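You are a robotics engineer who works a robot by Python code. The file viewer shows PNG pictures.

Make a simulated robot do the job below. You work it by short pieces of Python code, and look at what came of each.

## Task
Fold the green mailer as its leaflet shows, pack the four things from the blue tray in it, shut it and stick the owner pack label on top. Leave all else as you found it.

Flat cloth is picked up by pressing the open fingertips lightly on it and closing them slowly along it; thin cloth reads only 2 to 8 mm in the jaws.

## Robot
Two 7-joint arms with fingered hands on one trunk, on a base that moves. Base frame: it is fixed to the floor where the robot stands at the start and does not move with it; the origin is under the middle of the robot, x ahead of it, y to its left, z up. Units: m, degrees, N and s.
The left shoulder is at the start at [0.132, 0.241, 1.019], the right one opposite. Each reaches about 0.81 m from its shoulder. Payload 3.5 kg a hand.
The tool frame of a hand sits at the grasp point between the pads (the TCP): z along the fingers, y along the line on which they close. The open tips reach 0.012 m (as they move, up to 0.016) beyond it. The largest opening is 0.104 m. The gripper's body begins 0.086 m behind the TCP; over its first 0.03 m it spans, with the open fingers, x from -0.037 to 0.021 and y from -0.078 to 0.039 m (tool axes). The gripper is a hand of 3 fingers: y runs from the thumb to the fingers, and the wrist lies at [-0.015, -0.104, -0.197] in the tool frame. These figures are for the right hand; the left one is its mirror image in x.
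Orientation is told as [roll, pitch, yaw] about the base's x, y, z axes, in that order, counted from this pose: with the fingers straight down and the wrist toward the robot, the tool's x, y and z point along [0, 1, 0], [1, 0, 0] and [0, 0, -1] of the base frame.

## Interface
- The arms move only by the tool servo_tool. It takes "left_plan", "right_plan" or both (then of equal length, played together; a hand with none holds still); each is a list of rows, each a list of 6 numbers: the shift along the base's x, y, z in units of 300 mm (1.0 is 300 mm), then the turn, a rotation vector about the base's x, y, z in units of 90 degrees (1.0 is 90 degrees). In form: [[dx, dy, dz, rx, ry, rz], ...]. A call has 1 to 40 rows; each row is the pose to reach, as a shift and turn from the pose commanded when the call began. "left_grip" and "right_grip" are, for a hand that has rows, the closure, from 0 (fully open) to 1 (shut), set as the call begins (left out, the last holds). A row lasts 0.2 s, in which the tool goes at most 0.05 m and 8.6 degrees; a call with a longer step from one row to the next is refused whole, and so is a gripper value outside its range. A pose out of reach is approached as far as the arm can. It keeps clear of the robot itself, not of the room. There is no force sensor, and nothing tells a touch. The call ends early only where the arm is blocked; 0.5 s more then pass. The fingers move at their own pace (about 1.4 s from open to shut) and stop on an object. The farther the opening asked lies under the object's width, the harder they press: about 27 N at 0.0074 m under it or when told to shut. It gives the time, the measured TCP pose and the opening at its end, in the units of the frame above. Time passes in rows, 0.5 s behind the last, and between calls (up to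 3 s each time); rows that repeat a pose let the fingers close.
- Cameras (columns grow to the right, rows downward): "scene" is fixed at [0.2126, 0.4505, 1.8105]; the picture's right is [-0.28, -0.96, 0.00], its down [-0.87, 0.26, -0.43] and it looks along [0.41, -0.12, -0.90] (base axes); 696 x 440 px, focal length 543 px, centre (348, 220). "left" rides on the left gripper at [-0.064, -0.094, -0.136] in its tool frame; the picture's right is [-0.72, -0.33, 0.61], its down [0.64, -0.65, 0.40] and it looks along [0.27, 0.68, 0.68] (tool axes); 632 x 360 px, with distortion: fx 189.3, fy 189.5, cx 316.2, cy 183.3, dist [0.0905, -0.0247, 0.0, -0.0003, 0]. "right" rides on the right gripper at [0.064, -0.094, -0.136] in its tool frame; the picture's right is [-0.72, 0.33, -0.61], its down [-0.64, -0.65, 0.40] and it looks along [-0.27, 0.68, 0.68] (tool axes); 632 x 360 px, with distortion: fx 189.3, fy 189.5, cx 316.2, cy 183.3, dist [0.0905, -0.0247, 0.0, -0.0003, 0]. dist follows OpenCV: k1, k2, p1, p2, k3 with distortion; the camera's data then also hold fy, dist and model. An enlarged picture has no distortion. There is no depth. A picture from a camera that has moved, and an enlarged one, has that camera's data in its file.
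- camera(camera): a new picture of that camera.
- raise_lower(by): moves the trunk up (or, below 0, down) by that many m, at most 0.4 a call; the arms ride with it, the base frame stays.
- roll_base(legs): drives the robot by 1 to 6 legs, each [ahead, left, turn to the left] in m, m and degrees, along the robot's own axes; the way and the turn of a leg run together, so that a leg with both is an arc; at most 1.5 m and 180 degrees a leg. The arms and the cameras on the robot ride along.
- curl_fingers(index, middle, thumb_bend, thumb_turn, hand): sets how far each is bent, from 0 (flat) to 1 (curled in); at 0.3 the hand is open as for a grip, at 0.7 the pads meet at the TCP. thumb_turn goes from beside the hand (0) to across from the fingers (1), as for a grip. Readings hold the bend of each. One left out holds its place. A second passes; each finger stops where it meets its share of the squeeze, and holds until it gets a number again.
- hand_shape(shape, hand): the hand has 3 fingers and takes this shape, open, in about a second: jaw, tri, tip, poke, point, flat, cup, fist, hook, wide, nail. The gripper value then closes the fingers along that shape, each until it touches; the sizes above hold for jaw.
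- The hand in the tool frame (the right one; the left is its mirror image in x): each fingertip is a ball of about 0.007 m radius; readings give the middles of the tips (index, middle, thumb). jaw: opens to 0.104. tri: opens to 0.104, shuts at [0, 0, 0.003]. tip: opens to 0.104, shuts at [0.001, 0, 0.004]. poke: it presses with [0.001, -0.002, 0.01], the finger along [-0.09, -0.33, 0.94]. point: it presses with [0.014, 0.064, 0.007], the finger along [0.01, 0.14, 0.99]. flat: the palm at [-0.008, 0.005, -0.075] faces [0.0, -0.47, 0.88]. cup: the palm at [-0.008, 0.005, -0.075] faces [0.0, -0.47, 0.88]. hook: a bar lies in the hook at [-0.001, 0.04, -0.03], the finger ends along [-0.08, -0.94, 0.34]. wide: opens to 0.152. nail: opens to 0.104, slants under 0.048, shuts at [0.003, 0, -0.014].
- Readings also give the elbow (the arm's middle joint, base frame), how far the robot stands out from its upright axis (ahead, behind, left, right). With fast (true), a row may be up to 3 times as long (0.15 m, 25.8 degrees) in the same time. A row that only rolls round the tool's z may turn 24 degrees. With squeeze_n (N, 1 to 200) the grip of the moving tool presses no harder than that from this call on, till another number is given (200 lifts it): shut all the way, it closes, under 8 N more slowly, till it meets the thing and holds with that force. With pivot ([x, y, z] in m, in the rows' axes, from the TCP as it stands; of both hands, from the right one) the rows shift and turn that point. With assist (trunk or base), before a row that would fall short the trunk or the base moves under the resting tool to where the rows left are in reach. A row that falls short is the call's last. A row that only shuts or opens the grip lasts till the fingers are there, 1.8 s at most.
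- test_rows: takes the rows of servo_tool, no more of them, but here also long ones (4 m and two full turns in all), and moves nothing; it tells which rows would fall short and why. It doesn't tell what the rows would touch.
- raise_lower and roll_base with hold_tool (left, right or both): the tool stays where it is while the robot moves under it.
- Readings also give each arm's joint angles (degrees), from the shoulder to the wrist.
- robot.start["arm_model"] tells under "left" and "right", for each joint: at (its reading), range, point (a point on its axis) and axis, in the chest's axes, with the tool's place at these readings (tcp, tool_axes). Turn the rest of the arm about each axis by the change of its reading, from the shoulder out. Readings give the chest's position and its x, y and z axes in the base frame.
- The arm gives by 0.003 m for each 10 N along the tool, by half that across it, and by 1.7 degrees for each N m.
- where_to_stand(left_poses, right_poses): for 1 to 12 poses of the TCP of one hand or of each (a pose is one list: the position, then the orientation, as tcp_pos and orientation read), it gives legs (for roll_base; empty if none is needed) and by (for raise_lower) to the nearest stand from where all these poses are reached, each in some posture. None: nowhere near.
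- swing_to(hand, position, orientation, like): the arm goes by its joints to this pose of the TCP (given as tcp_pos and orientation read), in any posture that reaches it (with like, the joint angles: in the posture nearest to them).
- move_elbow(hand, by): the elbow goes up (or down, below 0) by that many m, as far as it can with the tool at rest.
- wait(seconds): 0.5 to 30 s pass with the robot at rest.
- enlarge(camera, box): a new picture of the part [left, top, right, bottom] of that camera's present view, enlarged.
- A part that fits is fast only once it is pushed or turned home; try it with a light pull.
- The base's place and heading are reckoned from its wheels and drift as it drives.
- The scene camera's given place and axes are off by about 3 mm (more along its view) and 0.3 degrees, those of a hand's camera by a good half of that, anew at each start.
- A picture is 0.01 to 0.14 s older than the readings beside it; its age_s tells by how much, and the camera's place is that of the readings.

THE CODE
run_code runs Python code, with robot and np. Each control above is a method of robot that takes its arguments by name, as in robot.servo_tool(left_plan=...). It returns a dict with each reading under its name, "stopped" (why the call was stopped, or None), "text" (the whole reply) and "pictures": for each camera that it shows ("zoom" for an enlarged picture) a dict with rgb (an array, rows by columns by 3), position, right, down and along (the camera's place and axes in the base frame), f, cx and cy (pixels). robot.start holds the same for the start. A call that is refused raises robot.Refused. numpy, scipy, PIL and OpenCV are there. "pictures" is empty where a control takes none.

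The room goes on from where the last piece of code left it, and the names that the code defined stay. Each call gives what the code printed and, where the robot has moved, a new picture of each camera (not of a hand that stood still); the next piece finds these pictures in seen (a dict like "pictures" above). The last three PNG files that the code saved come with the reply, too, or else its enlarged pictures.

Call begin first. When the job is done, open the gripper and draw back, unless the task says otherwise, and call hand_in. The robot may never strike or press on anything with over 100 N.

Request:
begin()

```text
The code runs in /workdir/runs/start0.
time_s: 0.0
left_tcp_pos: [0.3637, 0.4357, 1.0628]
left_orientation: [-0.1, 0.0, 0.0]
left_grip_width: 0.1036
left_shape: jaw
left_bend: [0.3, 0.3, 0.3, 0.97]
left_fingertips: [[-0.0059, 0.0584, 0.0033], [0.0111, 0.0595, 0.004], [0.0006, -0.059, 0.0032]]
left_joint angles: [22.2, 85.5, 60.0, 119.1, 100.3, -115.2, 28.1]
left_elbow: [0.1452, 0.5432, 1.02]
right_tcp_pos: [0.4697, 0.0541, 1.04]
right_orientation: [0.0, 0.0, 0.0]
right_grip_width: 0.1036
right_shape: jaw
right_bend: [0.3, 0.3, 0.3, 0.97]
right_fingertips: [[0.0061, 0.0585, 0.0027], [-0.0108, 0.0591, 0.0033], [0.0002, -0.059, 0.002]]
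right_joint angles: [128.6, 0.7, -66.3, 98.1, -104.7, 114.7, -89.4]
right_elbow: [0.4102, -0.2185, 1.1369]
trunk travel left (down, up): [-0.12, 0.634]
robot x, y, heading: [0.0019, 0.0042, 0.5]
stands out: [0.546, 0.24, 0.606, 0.303]
chest position: [0.1132, 0.0006, 1.026]
chest axes: [[0.9492, 0.0, -0.3146], [0.0, 1.0, 0.0], [0.3146, 0.0, 0.9492]]
at 0 s; pictures: scene, right, left
```

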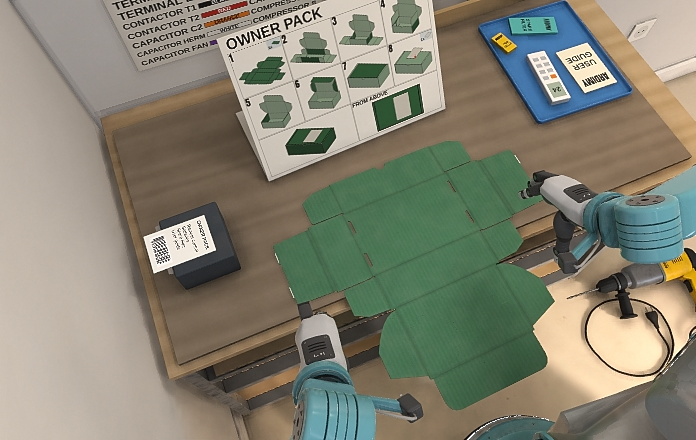

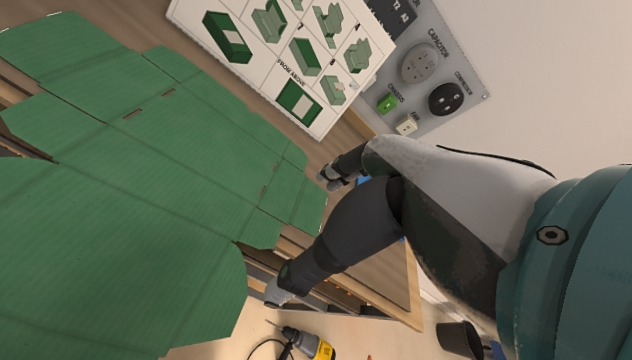

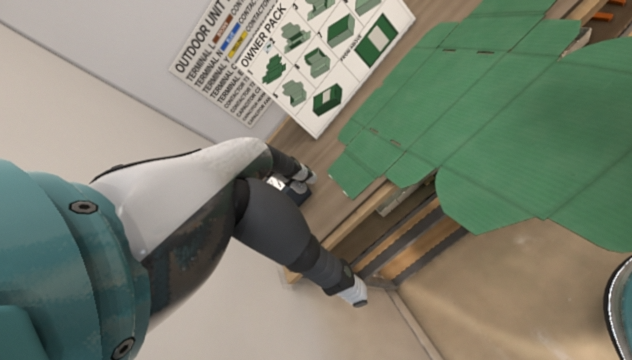

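```python
from PIL import Image
def save(p,name):
    Image.fromarray(np.asarray(p['rgb']).astype(np.uint8)).save(name)
r=robot.enlarge(camera='scene',box=[215,0,455,185]); save(r['pictures']['zoom'],'z1.png'); print(r['pictures']['zoom']['rgb'].shape, r['text'])
r=robot.enlarge(camera='scene',box=[220,20,335,130]); save(r['pictures']['zoom'],'z2.png')
r=robot.enlarge(camera='scene',box=[330,0,445,110]); save(r['pictures']['zoom'],'z3.png')
print({k:(v if k!='pictures' else None) for k,v in robot.start.items()})
```

```text
(440, 696, 3) 2.38 times; it has an f, cx and cy of its own
{'stopped': None, 'text': 'time_s: 0.0\nleft_tcp_pos: [0.3637, 0.4357, 1.0628]\nleft_orientation: [-0.1, 0.0, 0.0]\nleft_grip_width: 0.1036\nleft_shape: jaw\nleft_bend: [0.3, 0.3, 0.3, 0.97]\nleft_fingertips: [[-0.0059, 0.0584, 0.0033], [0.0111, 0.0595, 0.004], [0.0006, -0.059, 0.0032]]\nleft_joint angles: [22.2, 85.5, 60.0, 119.1, 100.3, -115.2, 28.1]\nleft_elbow: [0.1452, 0.5432, 1.02]\nright_tcp_pos: [0.4697, 0.0541, 1.04]\nright_orientation: [0.0, 0.0, 0.0]\nright_grip_width: 0.1036\nright_shape: jaw\nright_bend: [0.3, 0.3, 0.3, 0.97]\nright_fingertips: [[0.0061, 0.0585, 0.0027], [-0.0108, 0.0591, 0.0033], [0.0002, -0.059, 0.002]]\nright_joint angles: [128.6, 0.7, -66.3, 98.1, -104.7, 114.7, -89.4]\nright_elbow: [0.4102, -0.2185, 1.1369]\ntrunk travel left (down, up): [-0.12, 0.634]\nrobot x, y, heading: [0.0019, 0.0042, 0.5]\nstands out: [0.546, 0.24, 0.606, 0.303]\nchest position: [0.1132, 0.0006, 1.026]\nchest axes: [[0.9492, 0.0, -0.3146], [0.0, 1.0, 0.0], [0.3146, 0.0, 0.9492]]', 'time_s': 0.0, 'left_tcp_pos': [0.3637, 0.4357, 1.0628], 'left_orientation': [-0.1, 0.0, 0.0], 'left_grip_width': 0.1036, 'left_shape': 'jaw', 'left_bend': [0.3, 0.3, 0.3, 0.97], 'left_fingertips': [[-0.0059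, 0.0584, 0.0033], [0.0111, 0.0595, 0.004], [0.0006, -0.059, 0.0032]], 'left_joint angles': [22.2, 85.5, 60.0, 119.1, 100.3, -115.2, 28.1], 'left_elbow': [0.1452, 0.5432, 1.02], 'right_tcp_pos': [0.4697, 0.0541, 1.04], 'right_orientation': [0.0, 0.0, 0.0], 'right_grip_width': 0.1036, 'right_shape': 'jaw', 'right_bend': [0.3, 0.3, 0.3, 0.97], 'right_fingertips': [[0.0061, 0.0585, 0.0027], [-0.0108, 0.0591, 0.0033], [0.0002, -0.059, 0.002]], 'right_joint angles': [128.6, 0.7, -66.3, 98.1, -104.7, 114.7, -89.4], 'right_elbow': [0.4102, -0.2185, 1.1369], 'trunk travel left (down, up)': [-0.12, 0.634], 'robot x, y, heading': [0.0019, 0.0042, 0.5], 'stands out': [0.546, 0.24, 0.606, 0.303], 'chest position': [0.1132, 0.0006, 1.026], 'chest axes': [[0.9492, 0.0, -0.3146], [0.0, 1.0, 0.0], [0.3146, 0.0, 0.9492]], 'pictures': None, 'arm_model': {'left': {'at': [22.22, 85.47, 60.01, 119.14, 100.35, -115.17, 28.09], 'range': [[-66.0, 170.0], [-23.0, 147.0], [-147.0, 147.0], [2.0, 144.0], [-164.0, 164.0], [-115.0, 115.0], [-172.0, 172.0]], 'point': [[0.02, 0.1735, 0.0], [0.02, 0.2405, 0.0], [0.0227, 0.3307, -0.0066], [0.0329, 0.5431, 0.0063], [0.0449, 0.5312, 0.0984], [0.0647, 0.4506, 0.2686], [0.1099, 0.4506, 0.2373]], 'axis': [[0.0, -1.0, 0.0], [0.9257, 0.0, 0.3782], [-0.0299, -0.9969, 0.0731], [0.9902, -0.0395, -0.1338], [-0.1044, 0.4256, -0.8989], [-0.2688, -0.8822, -0.3865], [-0.8222, 0.0011, 0.5692]], 'slides': [False, False, False, False, False, False, False], 'tcp': [0.2258, 0.4353, 0.1141], 'tool_axes': [[0.0009, 1.0, -0.0006], [0.9494, -0.0007, 0.3141], [0.3141, -0.0009, -0.9494]]}, 'right': {'at': [128.63, 0.72, -66.35, 98.11, -104.72, 114.69, -89.35], 'range': [[-66.0, 170.0], [-23.0, 147.0], [-147.0, 147.0], [2.0, 144.0], [-164.0, 164.0], [-115.0, 115.0], [-172.0, 172.0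]], 'point': [[0.02, -0.1735, 0.0], [0.02, -0.2405, 0.0], [0.0907, -0.2417, 0.0565], [0.2487, -0.218, 0.1975], [0.2388, -0.1337, 0.237], [0.1727, 0.0383, 0.2804], [0.2179, 0.0383, 0.2491]], 'axis': [[0.0, -1.0, 0.0], [0.6243, 0.0, -0.7812], [0.7811, -0.0125, 0.6242], [-0.5758, -0.4011, 0.7124], [-0.3493, 0.9085, 0.2293], [-0.5687, -0.0111, -0.8224], [0.8225, -0.0001, -0.5688]], 'slides': [False, False, False, False, False, False, False], 'tcp': [0.3338, 0.0534, 0.126], 'tool_axes': [[0.0002, 1.0, 0.0001], [0.9492, -0.0002, 0.3146], [0.3146, 0.0, -0.9492]]}}}
at 0 s; pictures: z1.png, z2.png, z3.png
```

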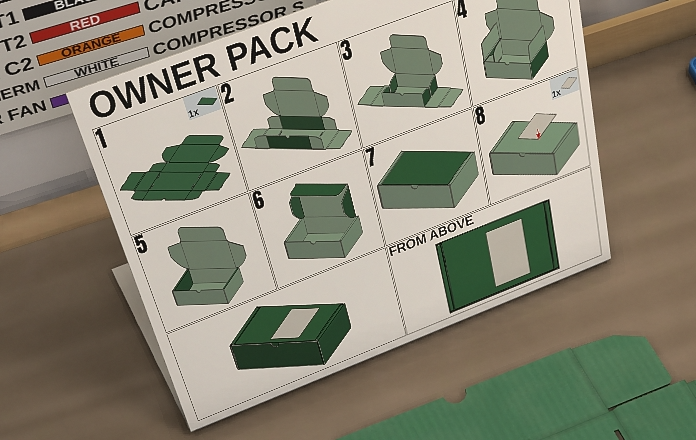

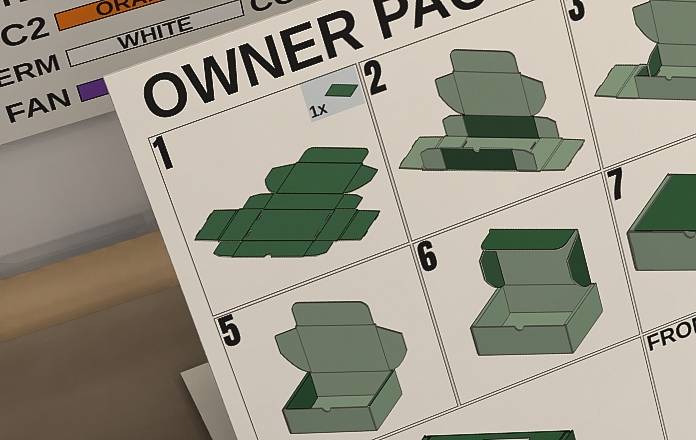

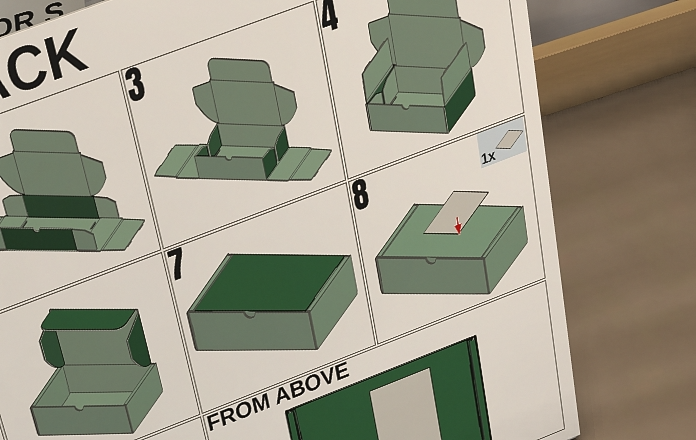

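```python
def zoom(box,name,cam='scene'):
    r=robot.enlarge(camera=cam,box=box); p=r['pictures']['zoom']; save(p,name); return p
def big(p,name,s=2):
    im=Image.fromarray(np.asarray(p['rgb']).astype(np.uint8)); im=im.resize((im.width*s,im.height*s),Image.LANCZOS); im.save(name)
p=zoom([230,25,346,98],'z1.png'); big(p,'z1.png')
p=zoom([325,0,441,73],'z2.png'); big(p,'z2.png')
p=zoom([245,65,361,138],'z3.png'); big(p,'z3.png')
```

```text
at 0 s; pictures: z1.png, z2.png, z3.png
```

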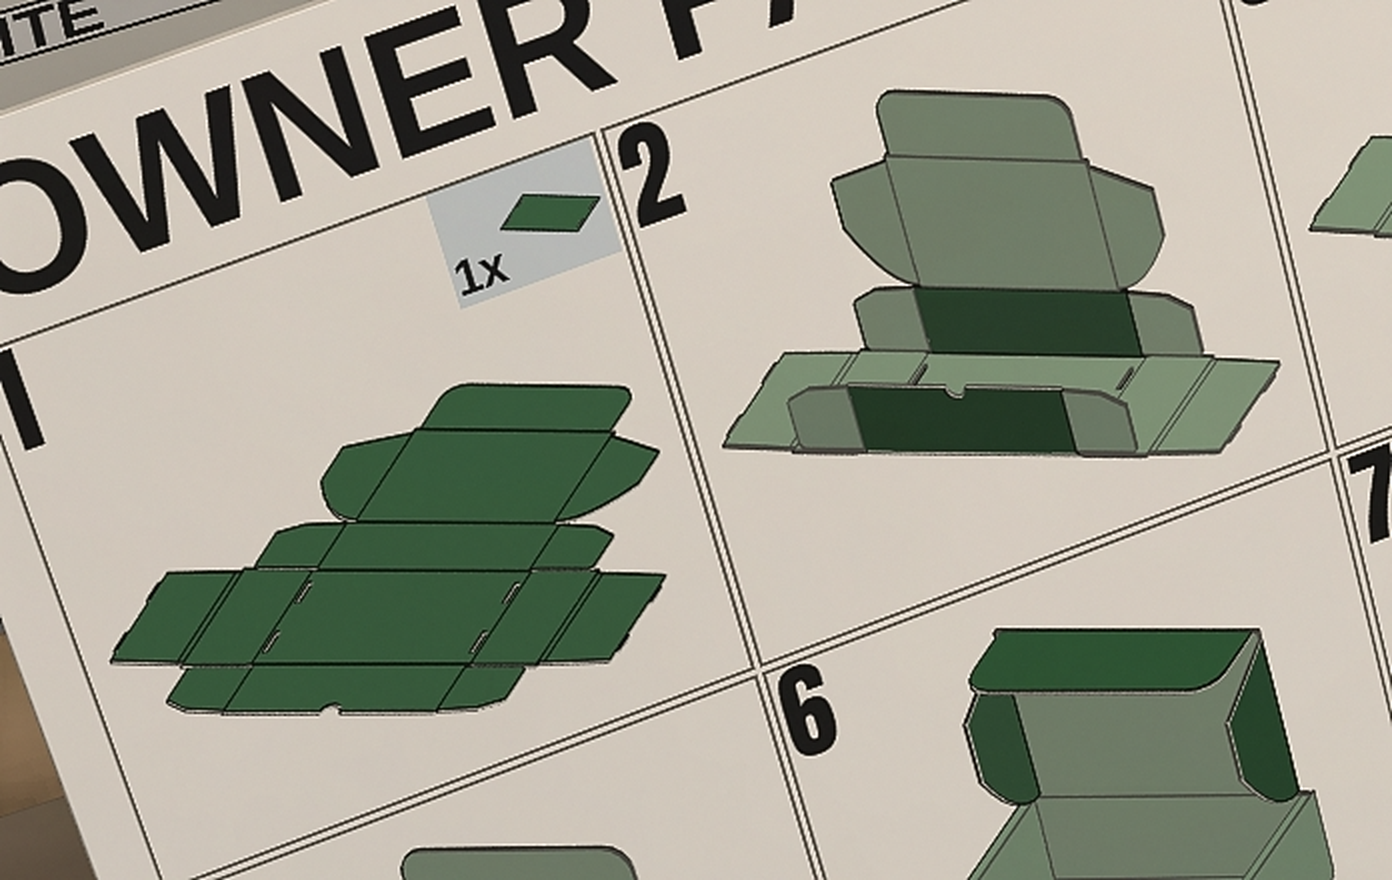

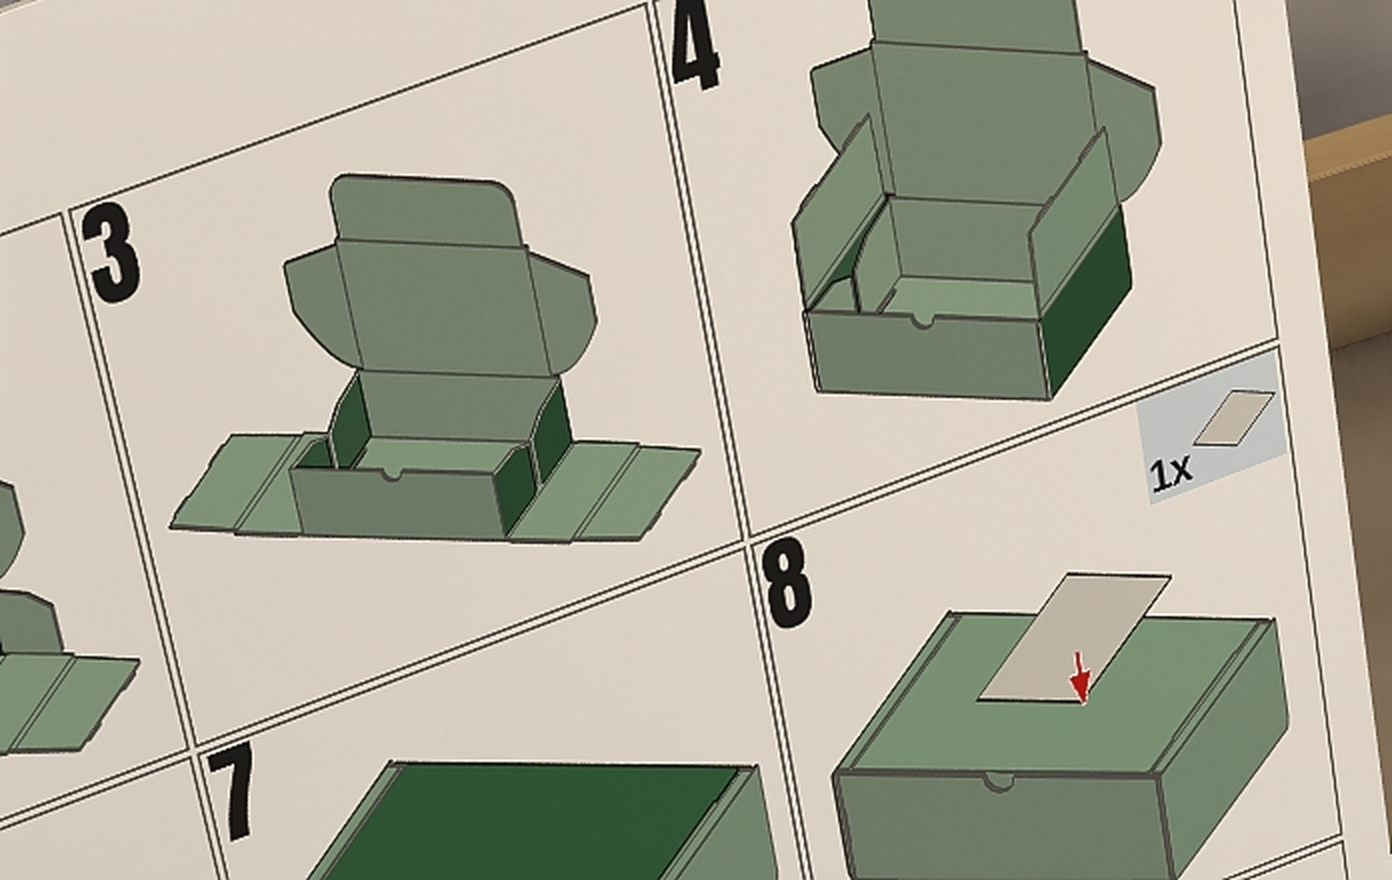

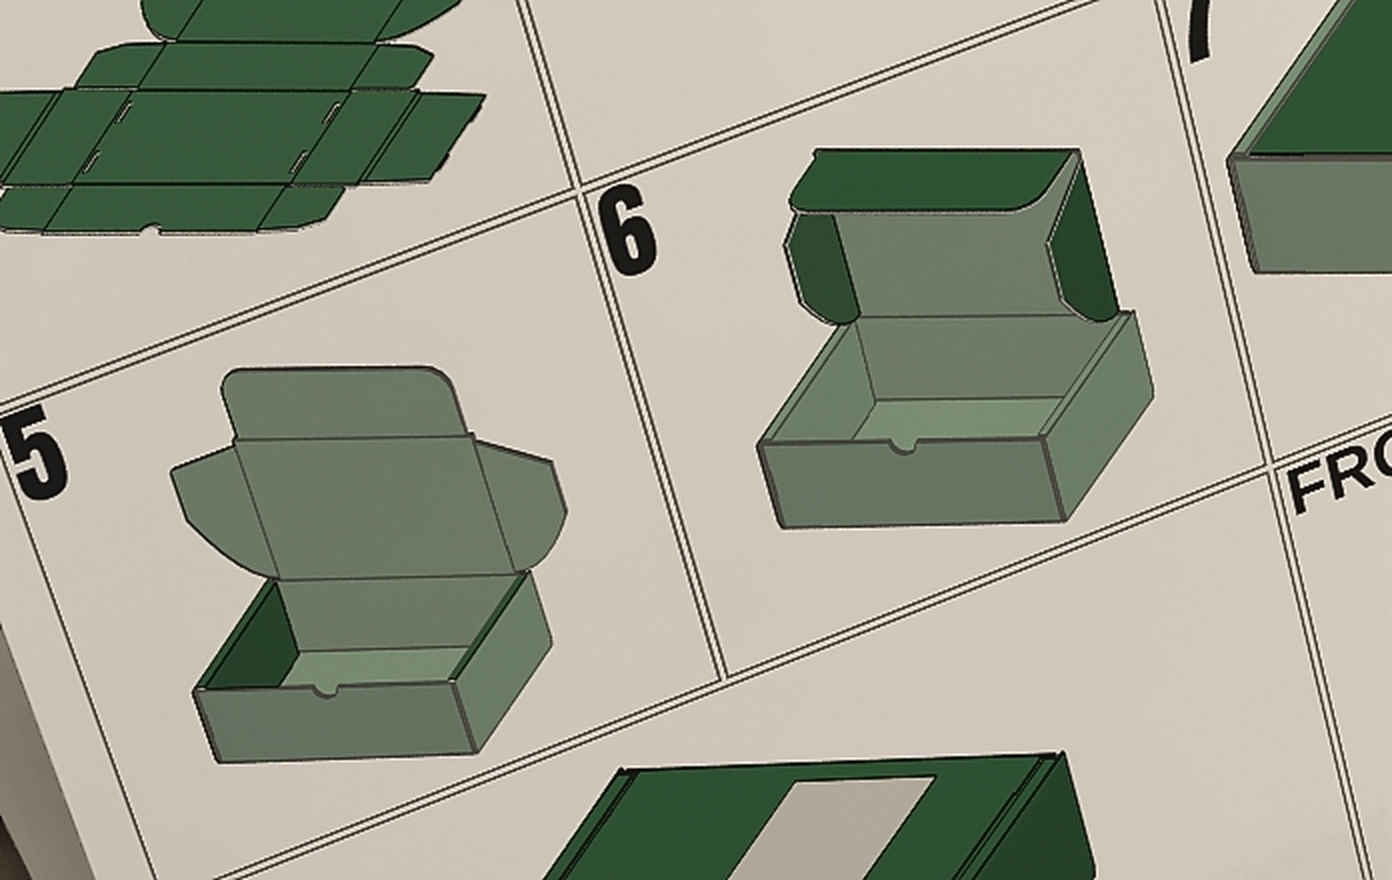

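```python
pb=zoom([265,130,565,420],'z1.png'); big(pb,'z1.png')
p=zoom([465,0,645,125],'z2.png'); big(p,'z2.png')
p=zoom([130,190,260,295],'z3.png'); big(p,'z3.png')
```

```text
at 0 s; pictures: z1.png, z2.png, z3.png
```

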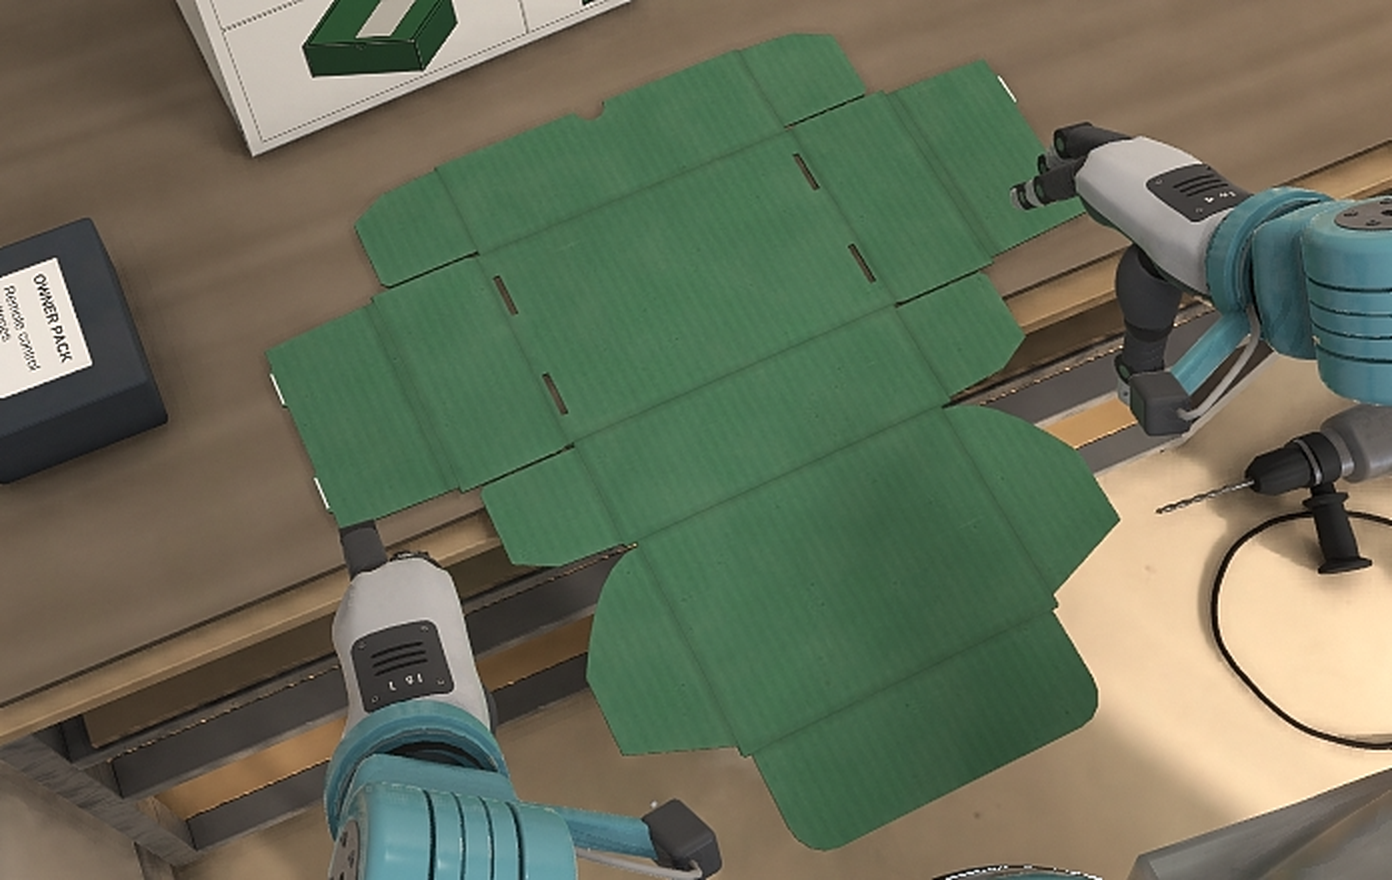

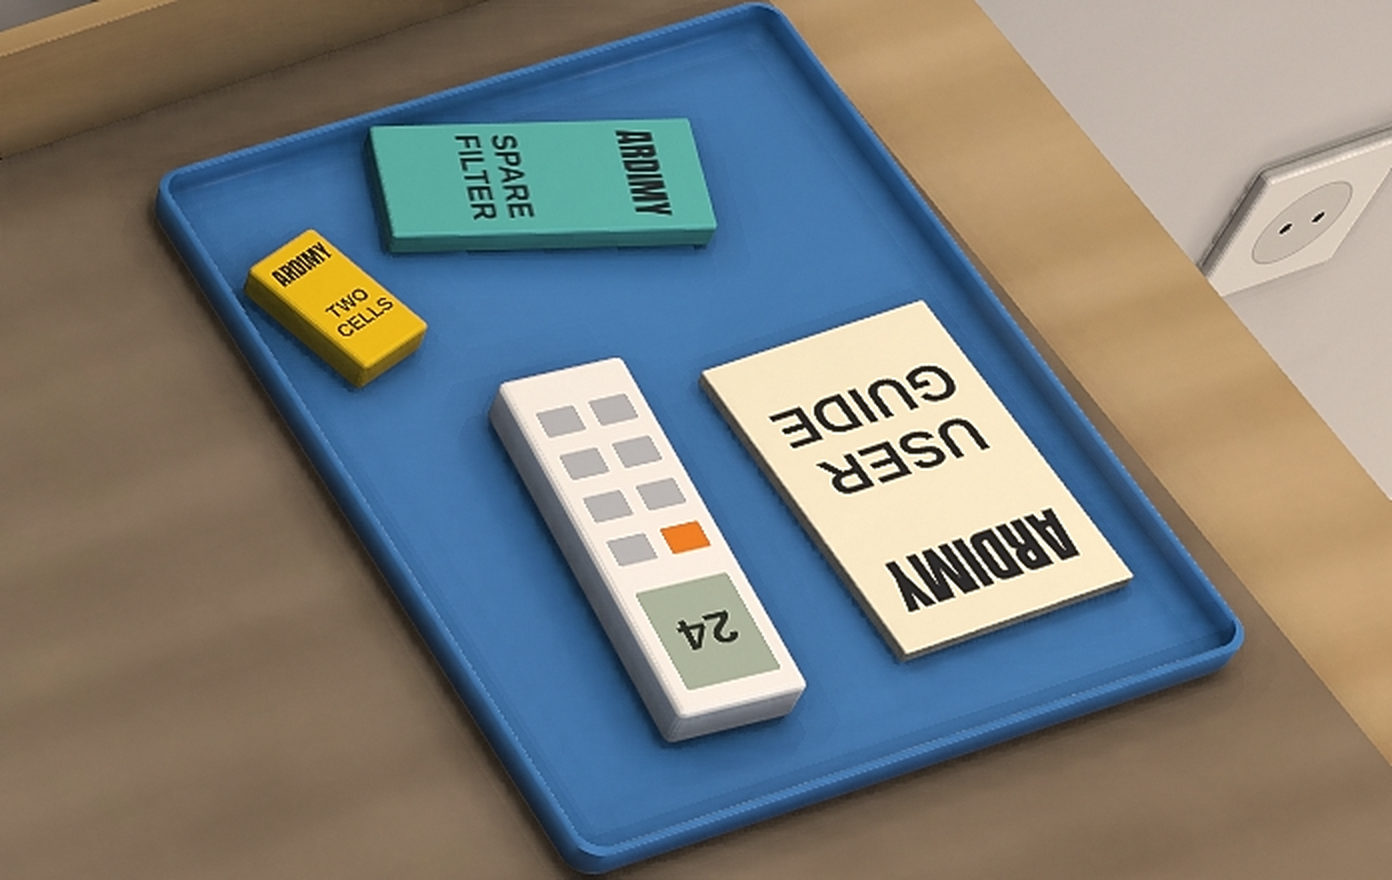

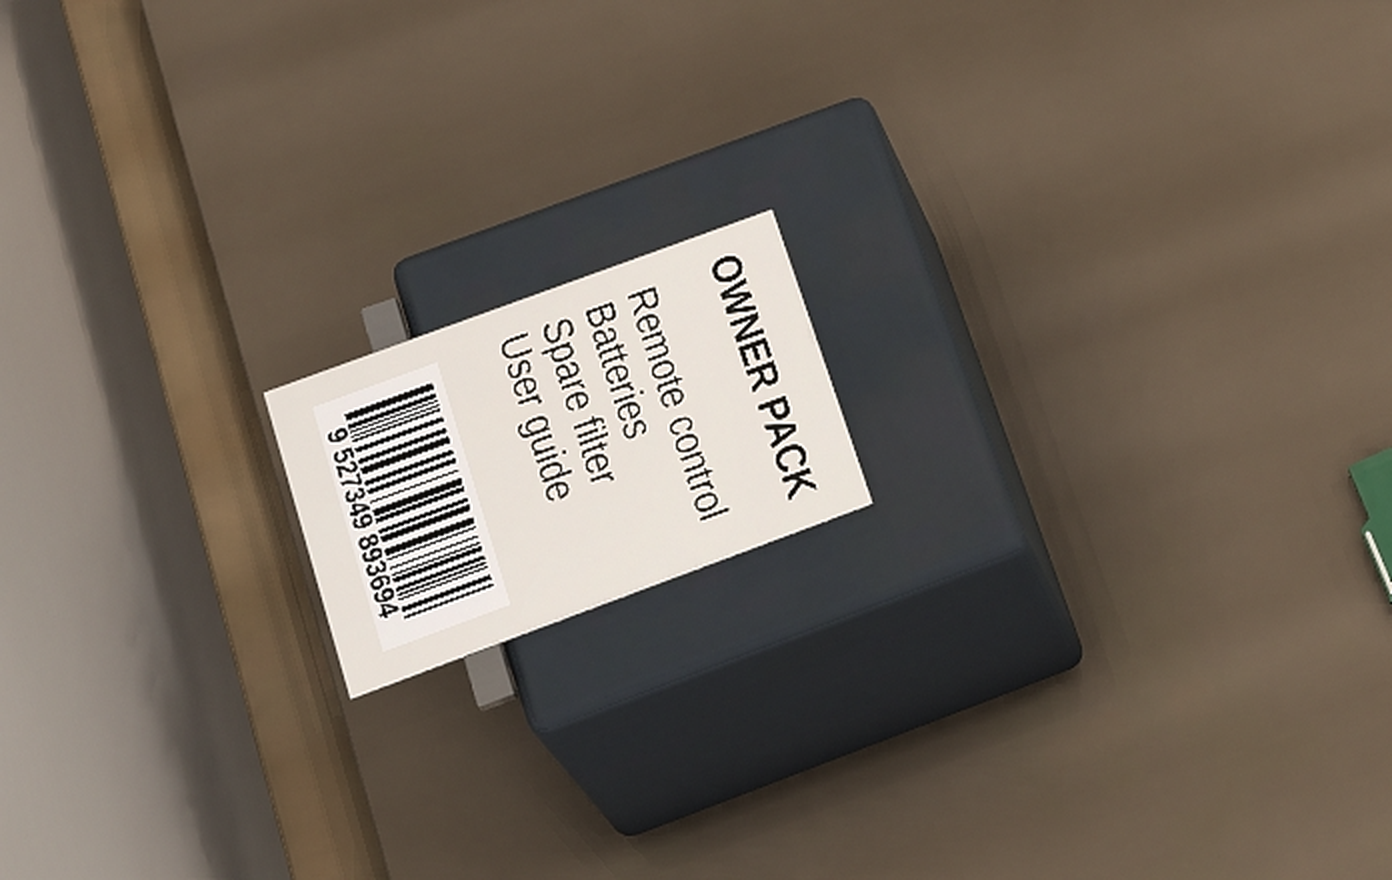

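```python
import cv2, time
for k in ['scene','left','right']:
    p=robot.camera(camera=k)['pictures'][k]
    print(k,{a:(b if a!='rgb' else b.shape) for a,b in p.items()})
print({a:(b if a!='rgb' else b.shape) for a,b in pb.items()})
pR=zoom([0,0,340,215],'z1.png','right'); big(pR,'z1.png')
pL=zoom([310,0,632,205],'z2.png','left'); big(pL,'z2.png')
print({a:(b if a!='rgb' else b.shape) for a,b in pR.items()})
```

```text
scene {'position': array([0.2126, 0.4505, 1.8105]), 'right': array([-0.2827, -0.9592,  0.    ]), 'down': array([-0.8668,  0.2554, -0.4282]), 'along': array([ 0.4108, -0.1211, -0.9037]), 'f': 543.4, 'cx': 348.0, 'cy': 220.0, 'age_s': 0.061, 'rgb': (440, 696, 3)}
left {'position': array([0.2688, 0.3714, 1.1986]), 'right': array([-0.3262, -0.7204, -0.612 ]), 'down': array([-0.6522,  0.6402, -0.4058]), 'along': array([ 0.6842,  0.2668, -0.6787]), 'f': 189.3, 'cx': 316.2, 'cy': 183.3, 'fy': 189.5, 'dist': array([ 0.0905, -0.0247,  0.    , -0.0003,  0.    ]), 'model': 'radial', 'age_s': 0.038, 'rgb': (360, 632, 3)}
right {'position': array([0.3744, 0.1174, 1.1766]), 'right': array([ 0.3274, -0.7184,  0.6137]), 'down': array([-0.6519, -0.642 , -0.4037]), 'along': array([ 0.684 , -0.2679, -0.6785]), 'f': 189.3, 'cx': 316.2, 'cy': 183.3, 'fy': 189.5, 'dist': array([ 0.0905, -0.0247,  0.    , -0.0003,  0.    ]), 'model': 'radial', 'age_s': 0.035, 'rgb': (360, 632, 3)}
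{'position': array([0.2126, 0.4505, 1.8105]), 'right': array([-0.2827, -0.9592,  0.    ]), 'down': array([-0.8668,  0.2554, -0.4282]), 'along': array([ 0.4108, -0.1211, -0.9037]), 'f': 824.5, 'cx': 246.3, 'cy': 136.6, 'age_s': 0.061, 'rgb': (440, 696, 3)}
{'position': array([0.3744, 0.1174, 1.1766]), 'right': array([ 0.3274, -0.7184,  0.6137]), 'down': array([-0.6519, -0.642 , -0.4037]), 'along': array([ 0.684 , -0.2679, -0.6785]), 'f': 310.9, 'cx': 560.2, 'cy': 305.6, 'age_s': 0.035, 'rgb': (357, 632, 3)}
at 0 s; pictures: z1.png, z2.png
```

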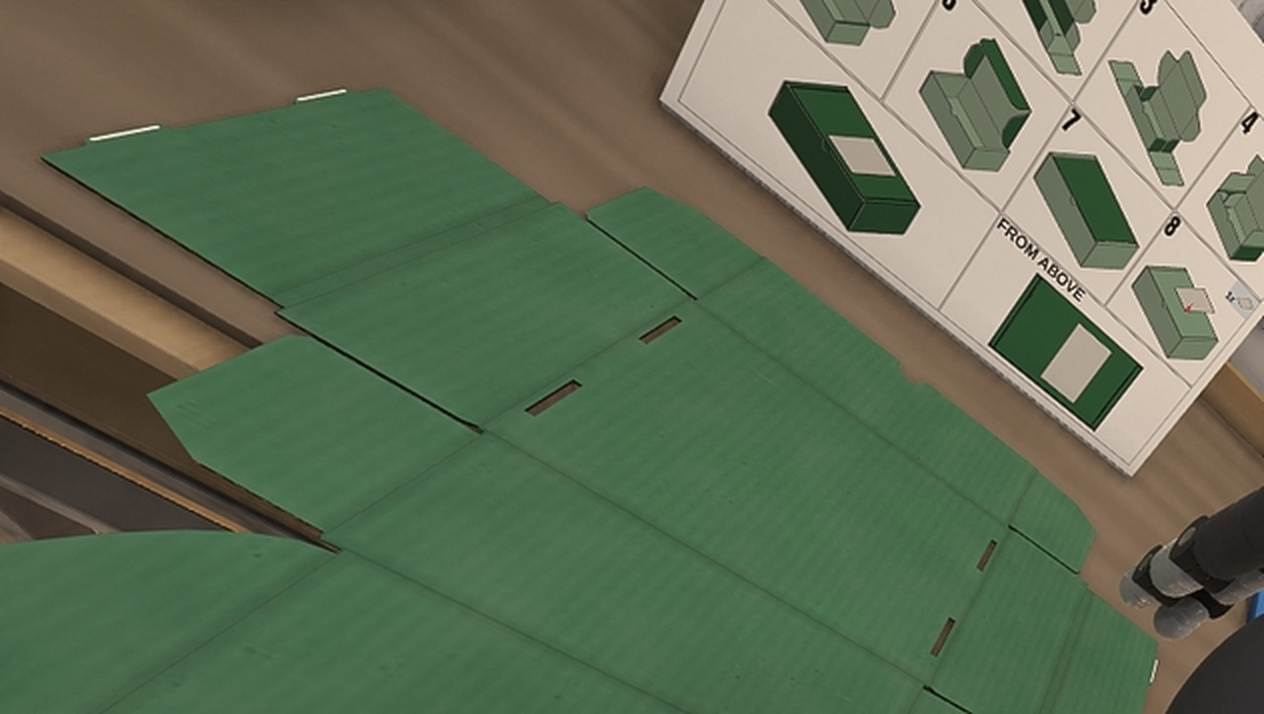

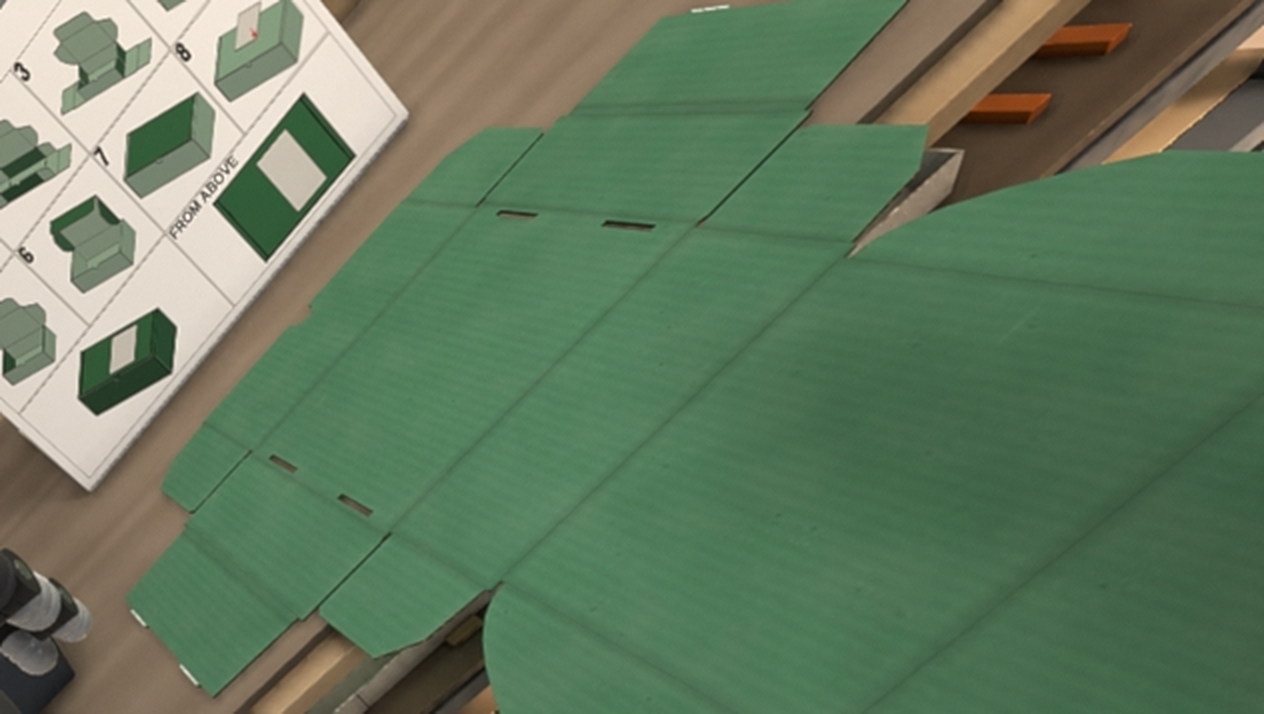

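```python
def ray(p,u,v,s=1):
    u=(u+0.5)/s-0.5; v=(v+0.5)/s-0.5
    if 'dist' in p and p.get('dist') is not None:
        K=np.array([[p['f'],0,p['cx']],[0,p['fy'],p['cy']],[0,0,1]])
        xy=cv2.undistortPointsIter(np.array([[[u,v]]],float),K,np.array(p['dist'],float),None,None,(3,100,1e-9))[0,0]
    else: xy=((u-p['cx'])/p['f'],(v-p['cy'])/p['f'])
    d=np.array(p['along'])+xy[0]*np.array(p['right'])+xy[1]*np.array(p['down'])
    return np.array(p['position'],float),d/np.linalg.norm(d)
def onz(p,u,v,z,s=1):
    o,d=ray(p,u,v,s); return o+d*(z-o[2])/d[2]
def tri(*rays):
    A=np.zeros((3,3));b=np.zeros(3)
    for o,d in rays:
        M=np.eye(3)-np.outer(d,d);A+=M;b+=M@o
    x=np.linalg.solve(A,b)
    return x,[round(float(np.linalg.norm(np.cross(x-o,d))),4) for o,d in rays]
def proj(p,X,s=1):
    X=np.atleast_2d(X)-np.array(p['position'])
    z=X@p['along']; x=X@p['right']/z; y=X@p['down']/z
    if p.get('dist') is not None:
        k1,k2,p1,p2,k3=p['dist']; r2=x*x+y*y; g=1+k1*r2+k2*r2*r2+k3*r2**3
        x,y=x*g+2*p1*x*y+p2*(r2+2*x*x), y*g+p1*(r2+2*y*y)+2*p2*x*y
        uv=np.c_[p['cx']+p['f']*x,p['cy']+p['fy']*y]
    else: uv=np.c_[p['cx']+p['f']*x,p['cy']+p['f']*y]
    return (uv+0.5)*s-0.5
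np.set_printoptions(precision=4,suppress=True)
for n,a,b,c in [('LF',(505,295),(660,329),(283,464)),('LN',(555,394),(553,398),(355,505)),('RF',(806,171),(987,555),(517,214)),('RN',(861,262),(943,637),(628,226))]:
    print(n,tri(ray(pb,*a,2),ray(pR,*b,2),ray(pL,*c,2)), tri(ray(pR,*b,2),ray(pL,*c,2)))
```

```text
LF (array([0.6365, 0.3145, 0.839 ]), [0.0028, 0.0006, 0.0033]) (array([0.6322, 0.3121, 0.8433]), [0.0008, 0.0008])
LN (array([0.5618, 0.304 , 0.8391]), [0.0028, 0.0005, 0.0029]) (array([0.5588, 0.3019, 0.8428]), [0.0003, 0.0003])
RF (array([0.6669, 0.0941, 0.8393]), [0.0032, 0.0008, 0.0029]) (array([0.6638, 0.0936, 0.8422]), [0.0011, 0.0011])
RN (array([0.5934, 0.0836, 0.8379]), [0.0033, 0.0007, 0.0029]) (array([0.591 , 0.083 , 0.8404]), [0.001, 0.001])
at 0 s; pictures: none, as the robot has not moved
```

```python
from PIL import ImageDraw
def topview(ps,z,xr,yr,res,name=None,grid=0.05):
    if isinstance(ps,dict): ps=[ps]
    xs=np.arange(xr[1],xr[0],-res); ys=np.arange(yr[1],yr[0],-res)
    X,Y=np.meshgrid(xs,ys,indexing='ij')
    P=np.c_[X.ravel(),Y.ravel(),np.full(X.size,z)]
    out=np.zeros(X.shape+(3,),np.uint8)
    for p in ps:
        uv=proj(p,P).reshape(X.shape+(2,)).astype(np.float32)
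        h,w=p['rgb'].shape[:2]
        dz=((P-p['position'])@p['along']).reshape(X.shape)
        rr=(np.linalg.norm(P-p['position'],axis=1).reshape(X.shape))
        m=(uv[...,0]>=1)&(uv[...,0]<w-2)&(uv[...,1]>=1)&(uv[...,1]<h-2)&(dz>0.42*rr)
        im=cv2.remap(np.asarray(p['rgb']).astype(np.uint8),uv[...,0],uv[...,1],cv2.INTER_CUBIC)
        m&=im.sum(2)>0
        out[m]=im[m]
    im=Image.fromarray(out); d=ImageDraw.Draw(im,'RGBA')
    if grid:
        for x in np.arange(np.ceil(xr[0]/grid)*grid,xr[1],grid):
            r=(xr[1]-x)/res; d.line([(0,r),(im.width,r)],fill=(255,255,255,60)); d.text((2,r),'%.3f'%x,fill=(255,255,0,255))
        for y in np.arange(np.ceil(yr[0]/grid)*grid,yr[1],grid):
            c=(yr[1]-y)/res; d.line([(c,0),(c,im.height)],fill=(255,255,255,60)); d.text((c+2,2),'%.3f'%y,fill=(255,255,0,255))
    if name: im.save(name)
    return im
ps=[robot.camera(camera='scene')['pictures']['scene']]
topview(ps,0.841,(0.1,1.2),(-0.6,0.9),0.001,'t1.png',0.1)
tiles=[robot.enlarge(camera='scene',box=[x,y,x+174,y+110])['pictures']['zoom'] for x in (255,400) for y in (120,220,320)]
topview(tiles,0.841,(0.2,0.8),(-0.15,0.55),0.0005,'t2.png',0.05)
```

```text
at 0 s; pictures: t1.png, t2.png
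```

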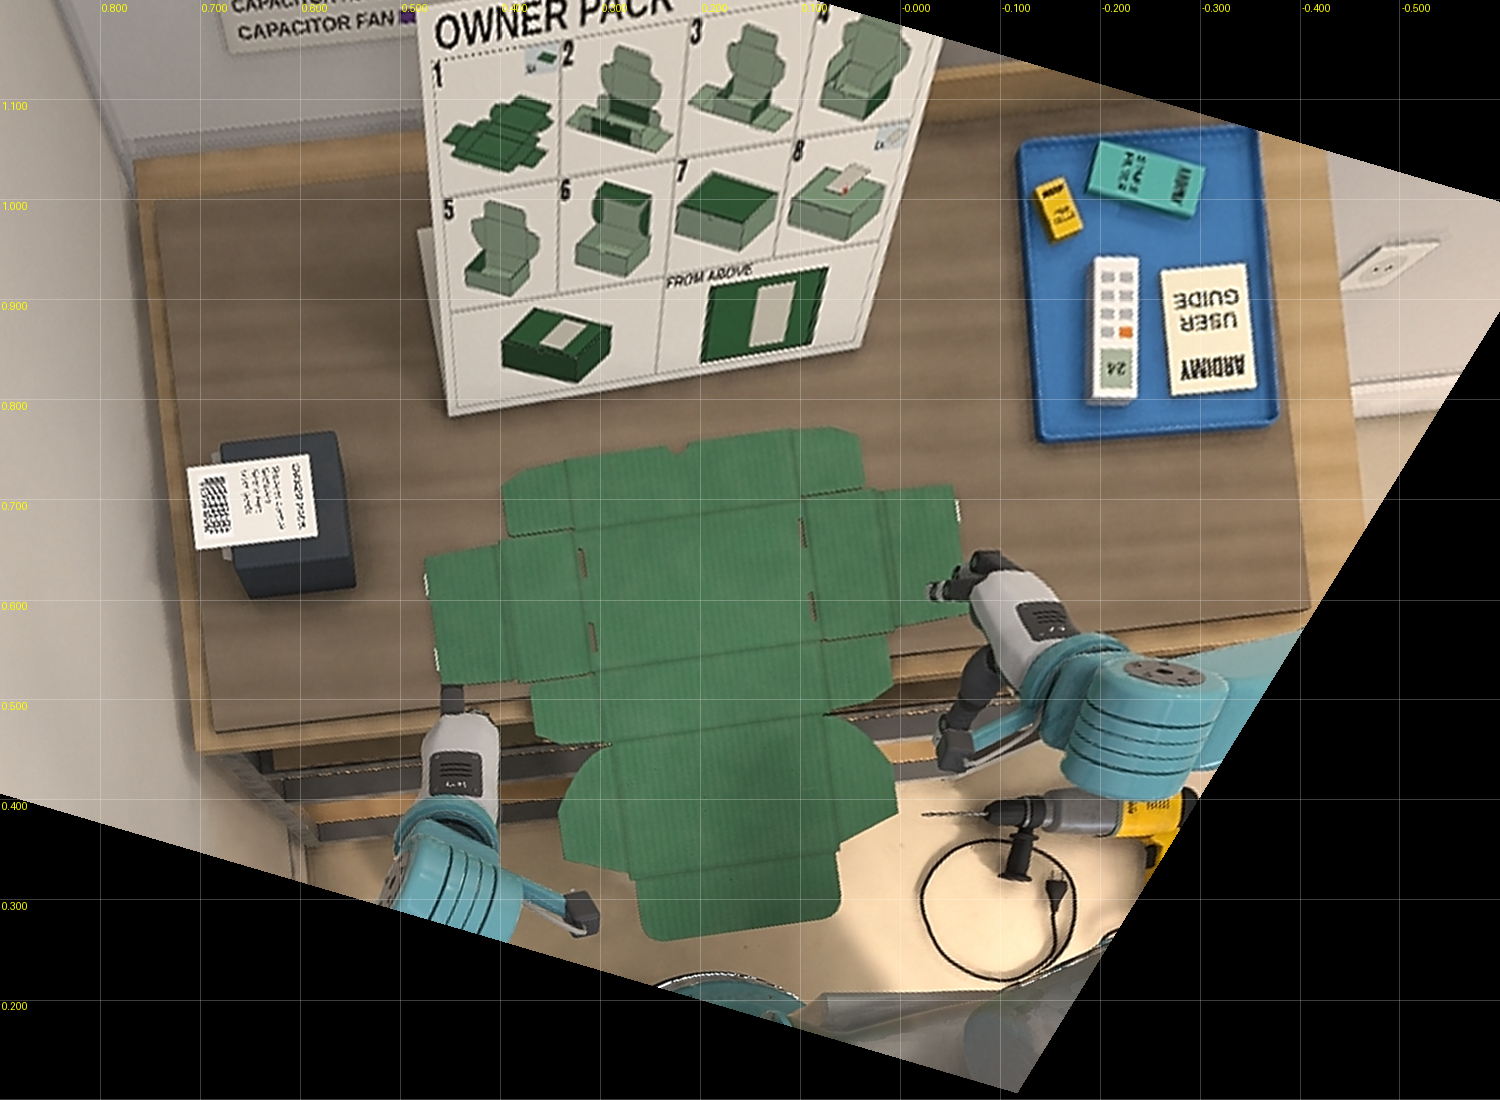

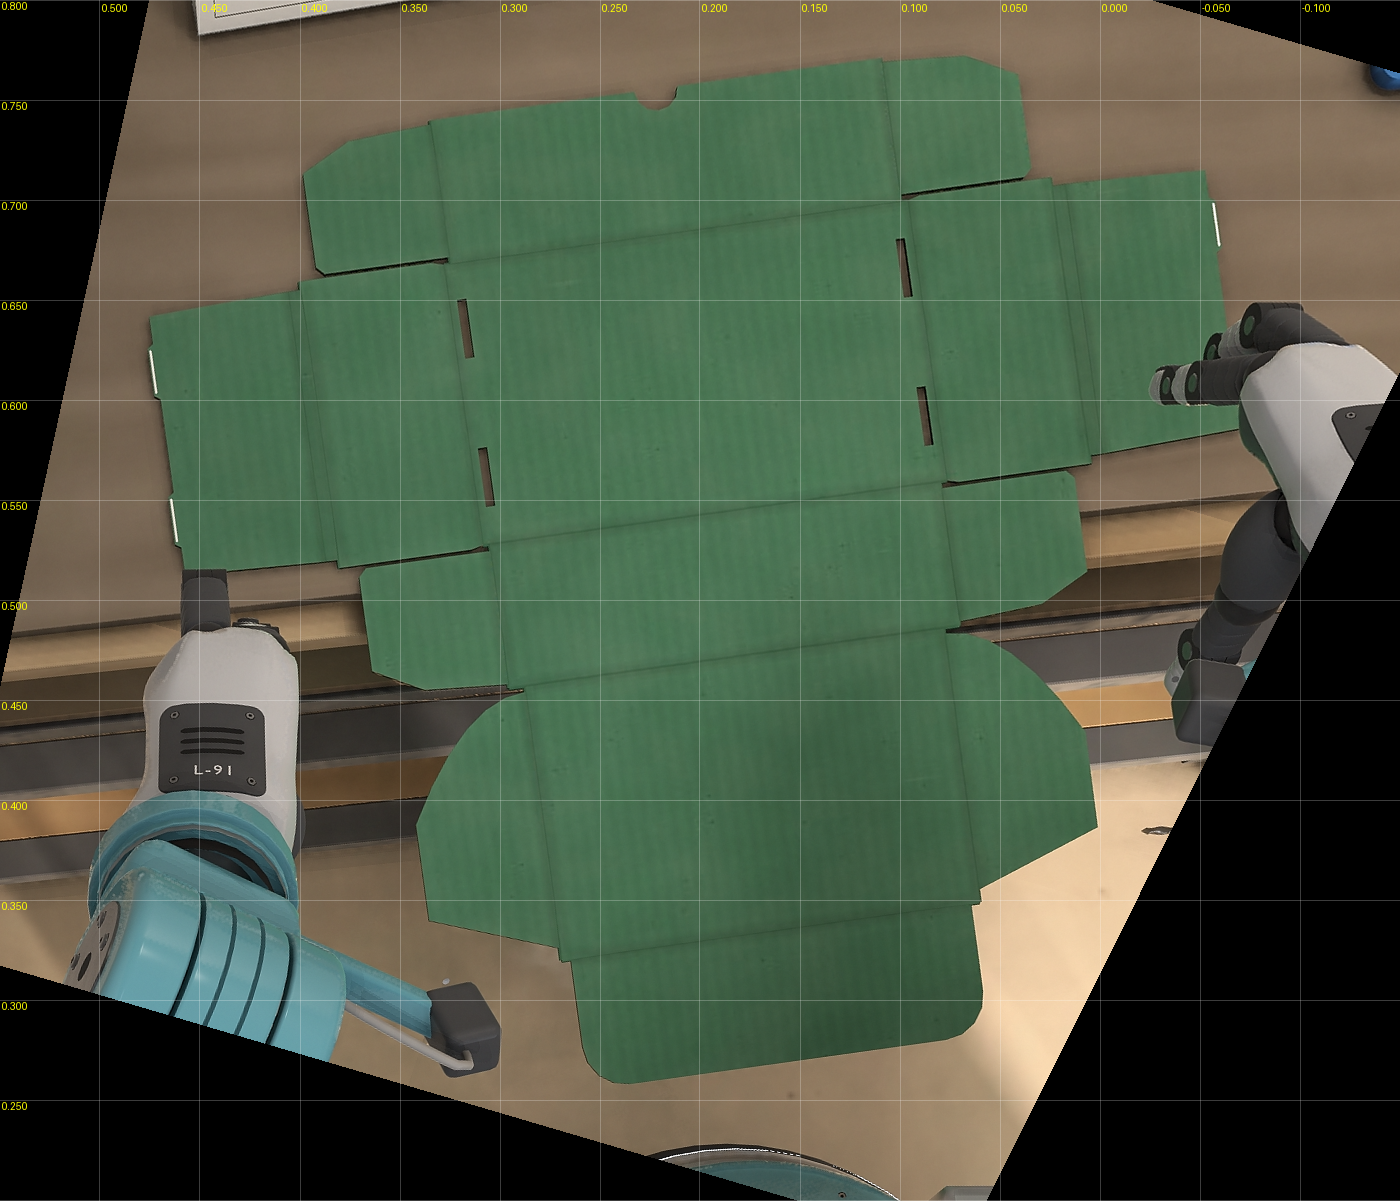

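```python
r=robot.raise_lower(by=0.2); print(r['text'])
```

```text
time_s: 3.2
left_tcp_pos: [0.363, 0.4352, 1.2633]
left_orientation: [-0.1, -0.1, -0.1]
left_grip_width: 0.1036
left_shape: jaw
left_bend: [0.3, 0.3, 0.3, 0.97]
left_fingertips: [[-0.0059, 0.0584, 0.0033], [0.0111, 0.0595, 0.004], [0.0006, -0.059, 0.0032]]
left_joint angles: [27.4, 96.5, 25.1, 111.5, 99.2, -95.7, 24.4]
left_elbow: [0.0674, 0.538, 1.2726]
right_tcp_pos: [0.4706, 0.054, 1.2413]
right_orientation: [-0.1, 0.2, 0.0]
right_grip_width: 0.1036
right_shape: jaw
right_bend: [0.3, 0.3, 0.3, 0.97]
right_fingertips: [[0.0061, 0.0585, 0.0027], [-0.0108, 0.0591, 0.0033], [0.0002, -0.059, 0.002]]
right_joint angles: [123.6, 3.2, -80.0, 85.0, -100.6, 98.5, -99.8]
right_elbow: [0.3265, -0.2279, 1.3636]
trunk travel left (down, up): [-0.32, 0.434]
robot x, y, heading: [0.002, 0.0042, 0.5]
stands out: [0.546, 0.24, 0.604, 0.3]
chest position: [0.0396, 0.0004, 1.223]
chest axes: [[0.9936, 0.0, -0.113], [0.0, 1.0, 0.0], [0.113, 0.0, 0.9936]]
at 3 s; pictures: scene, right, left
```

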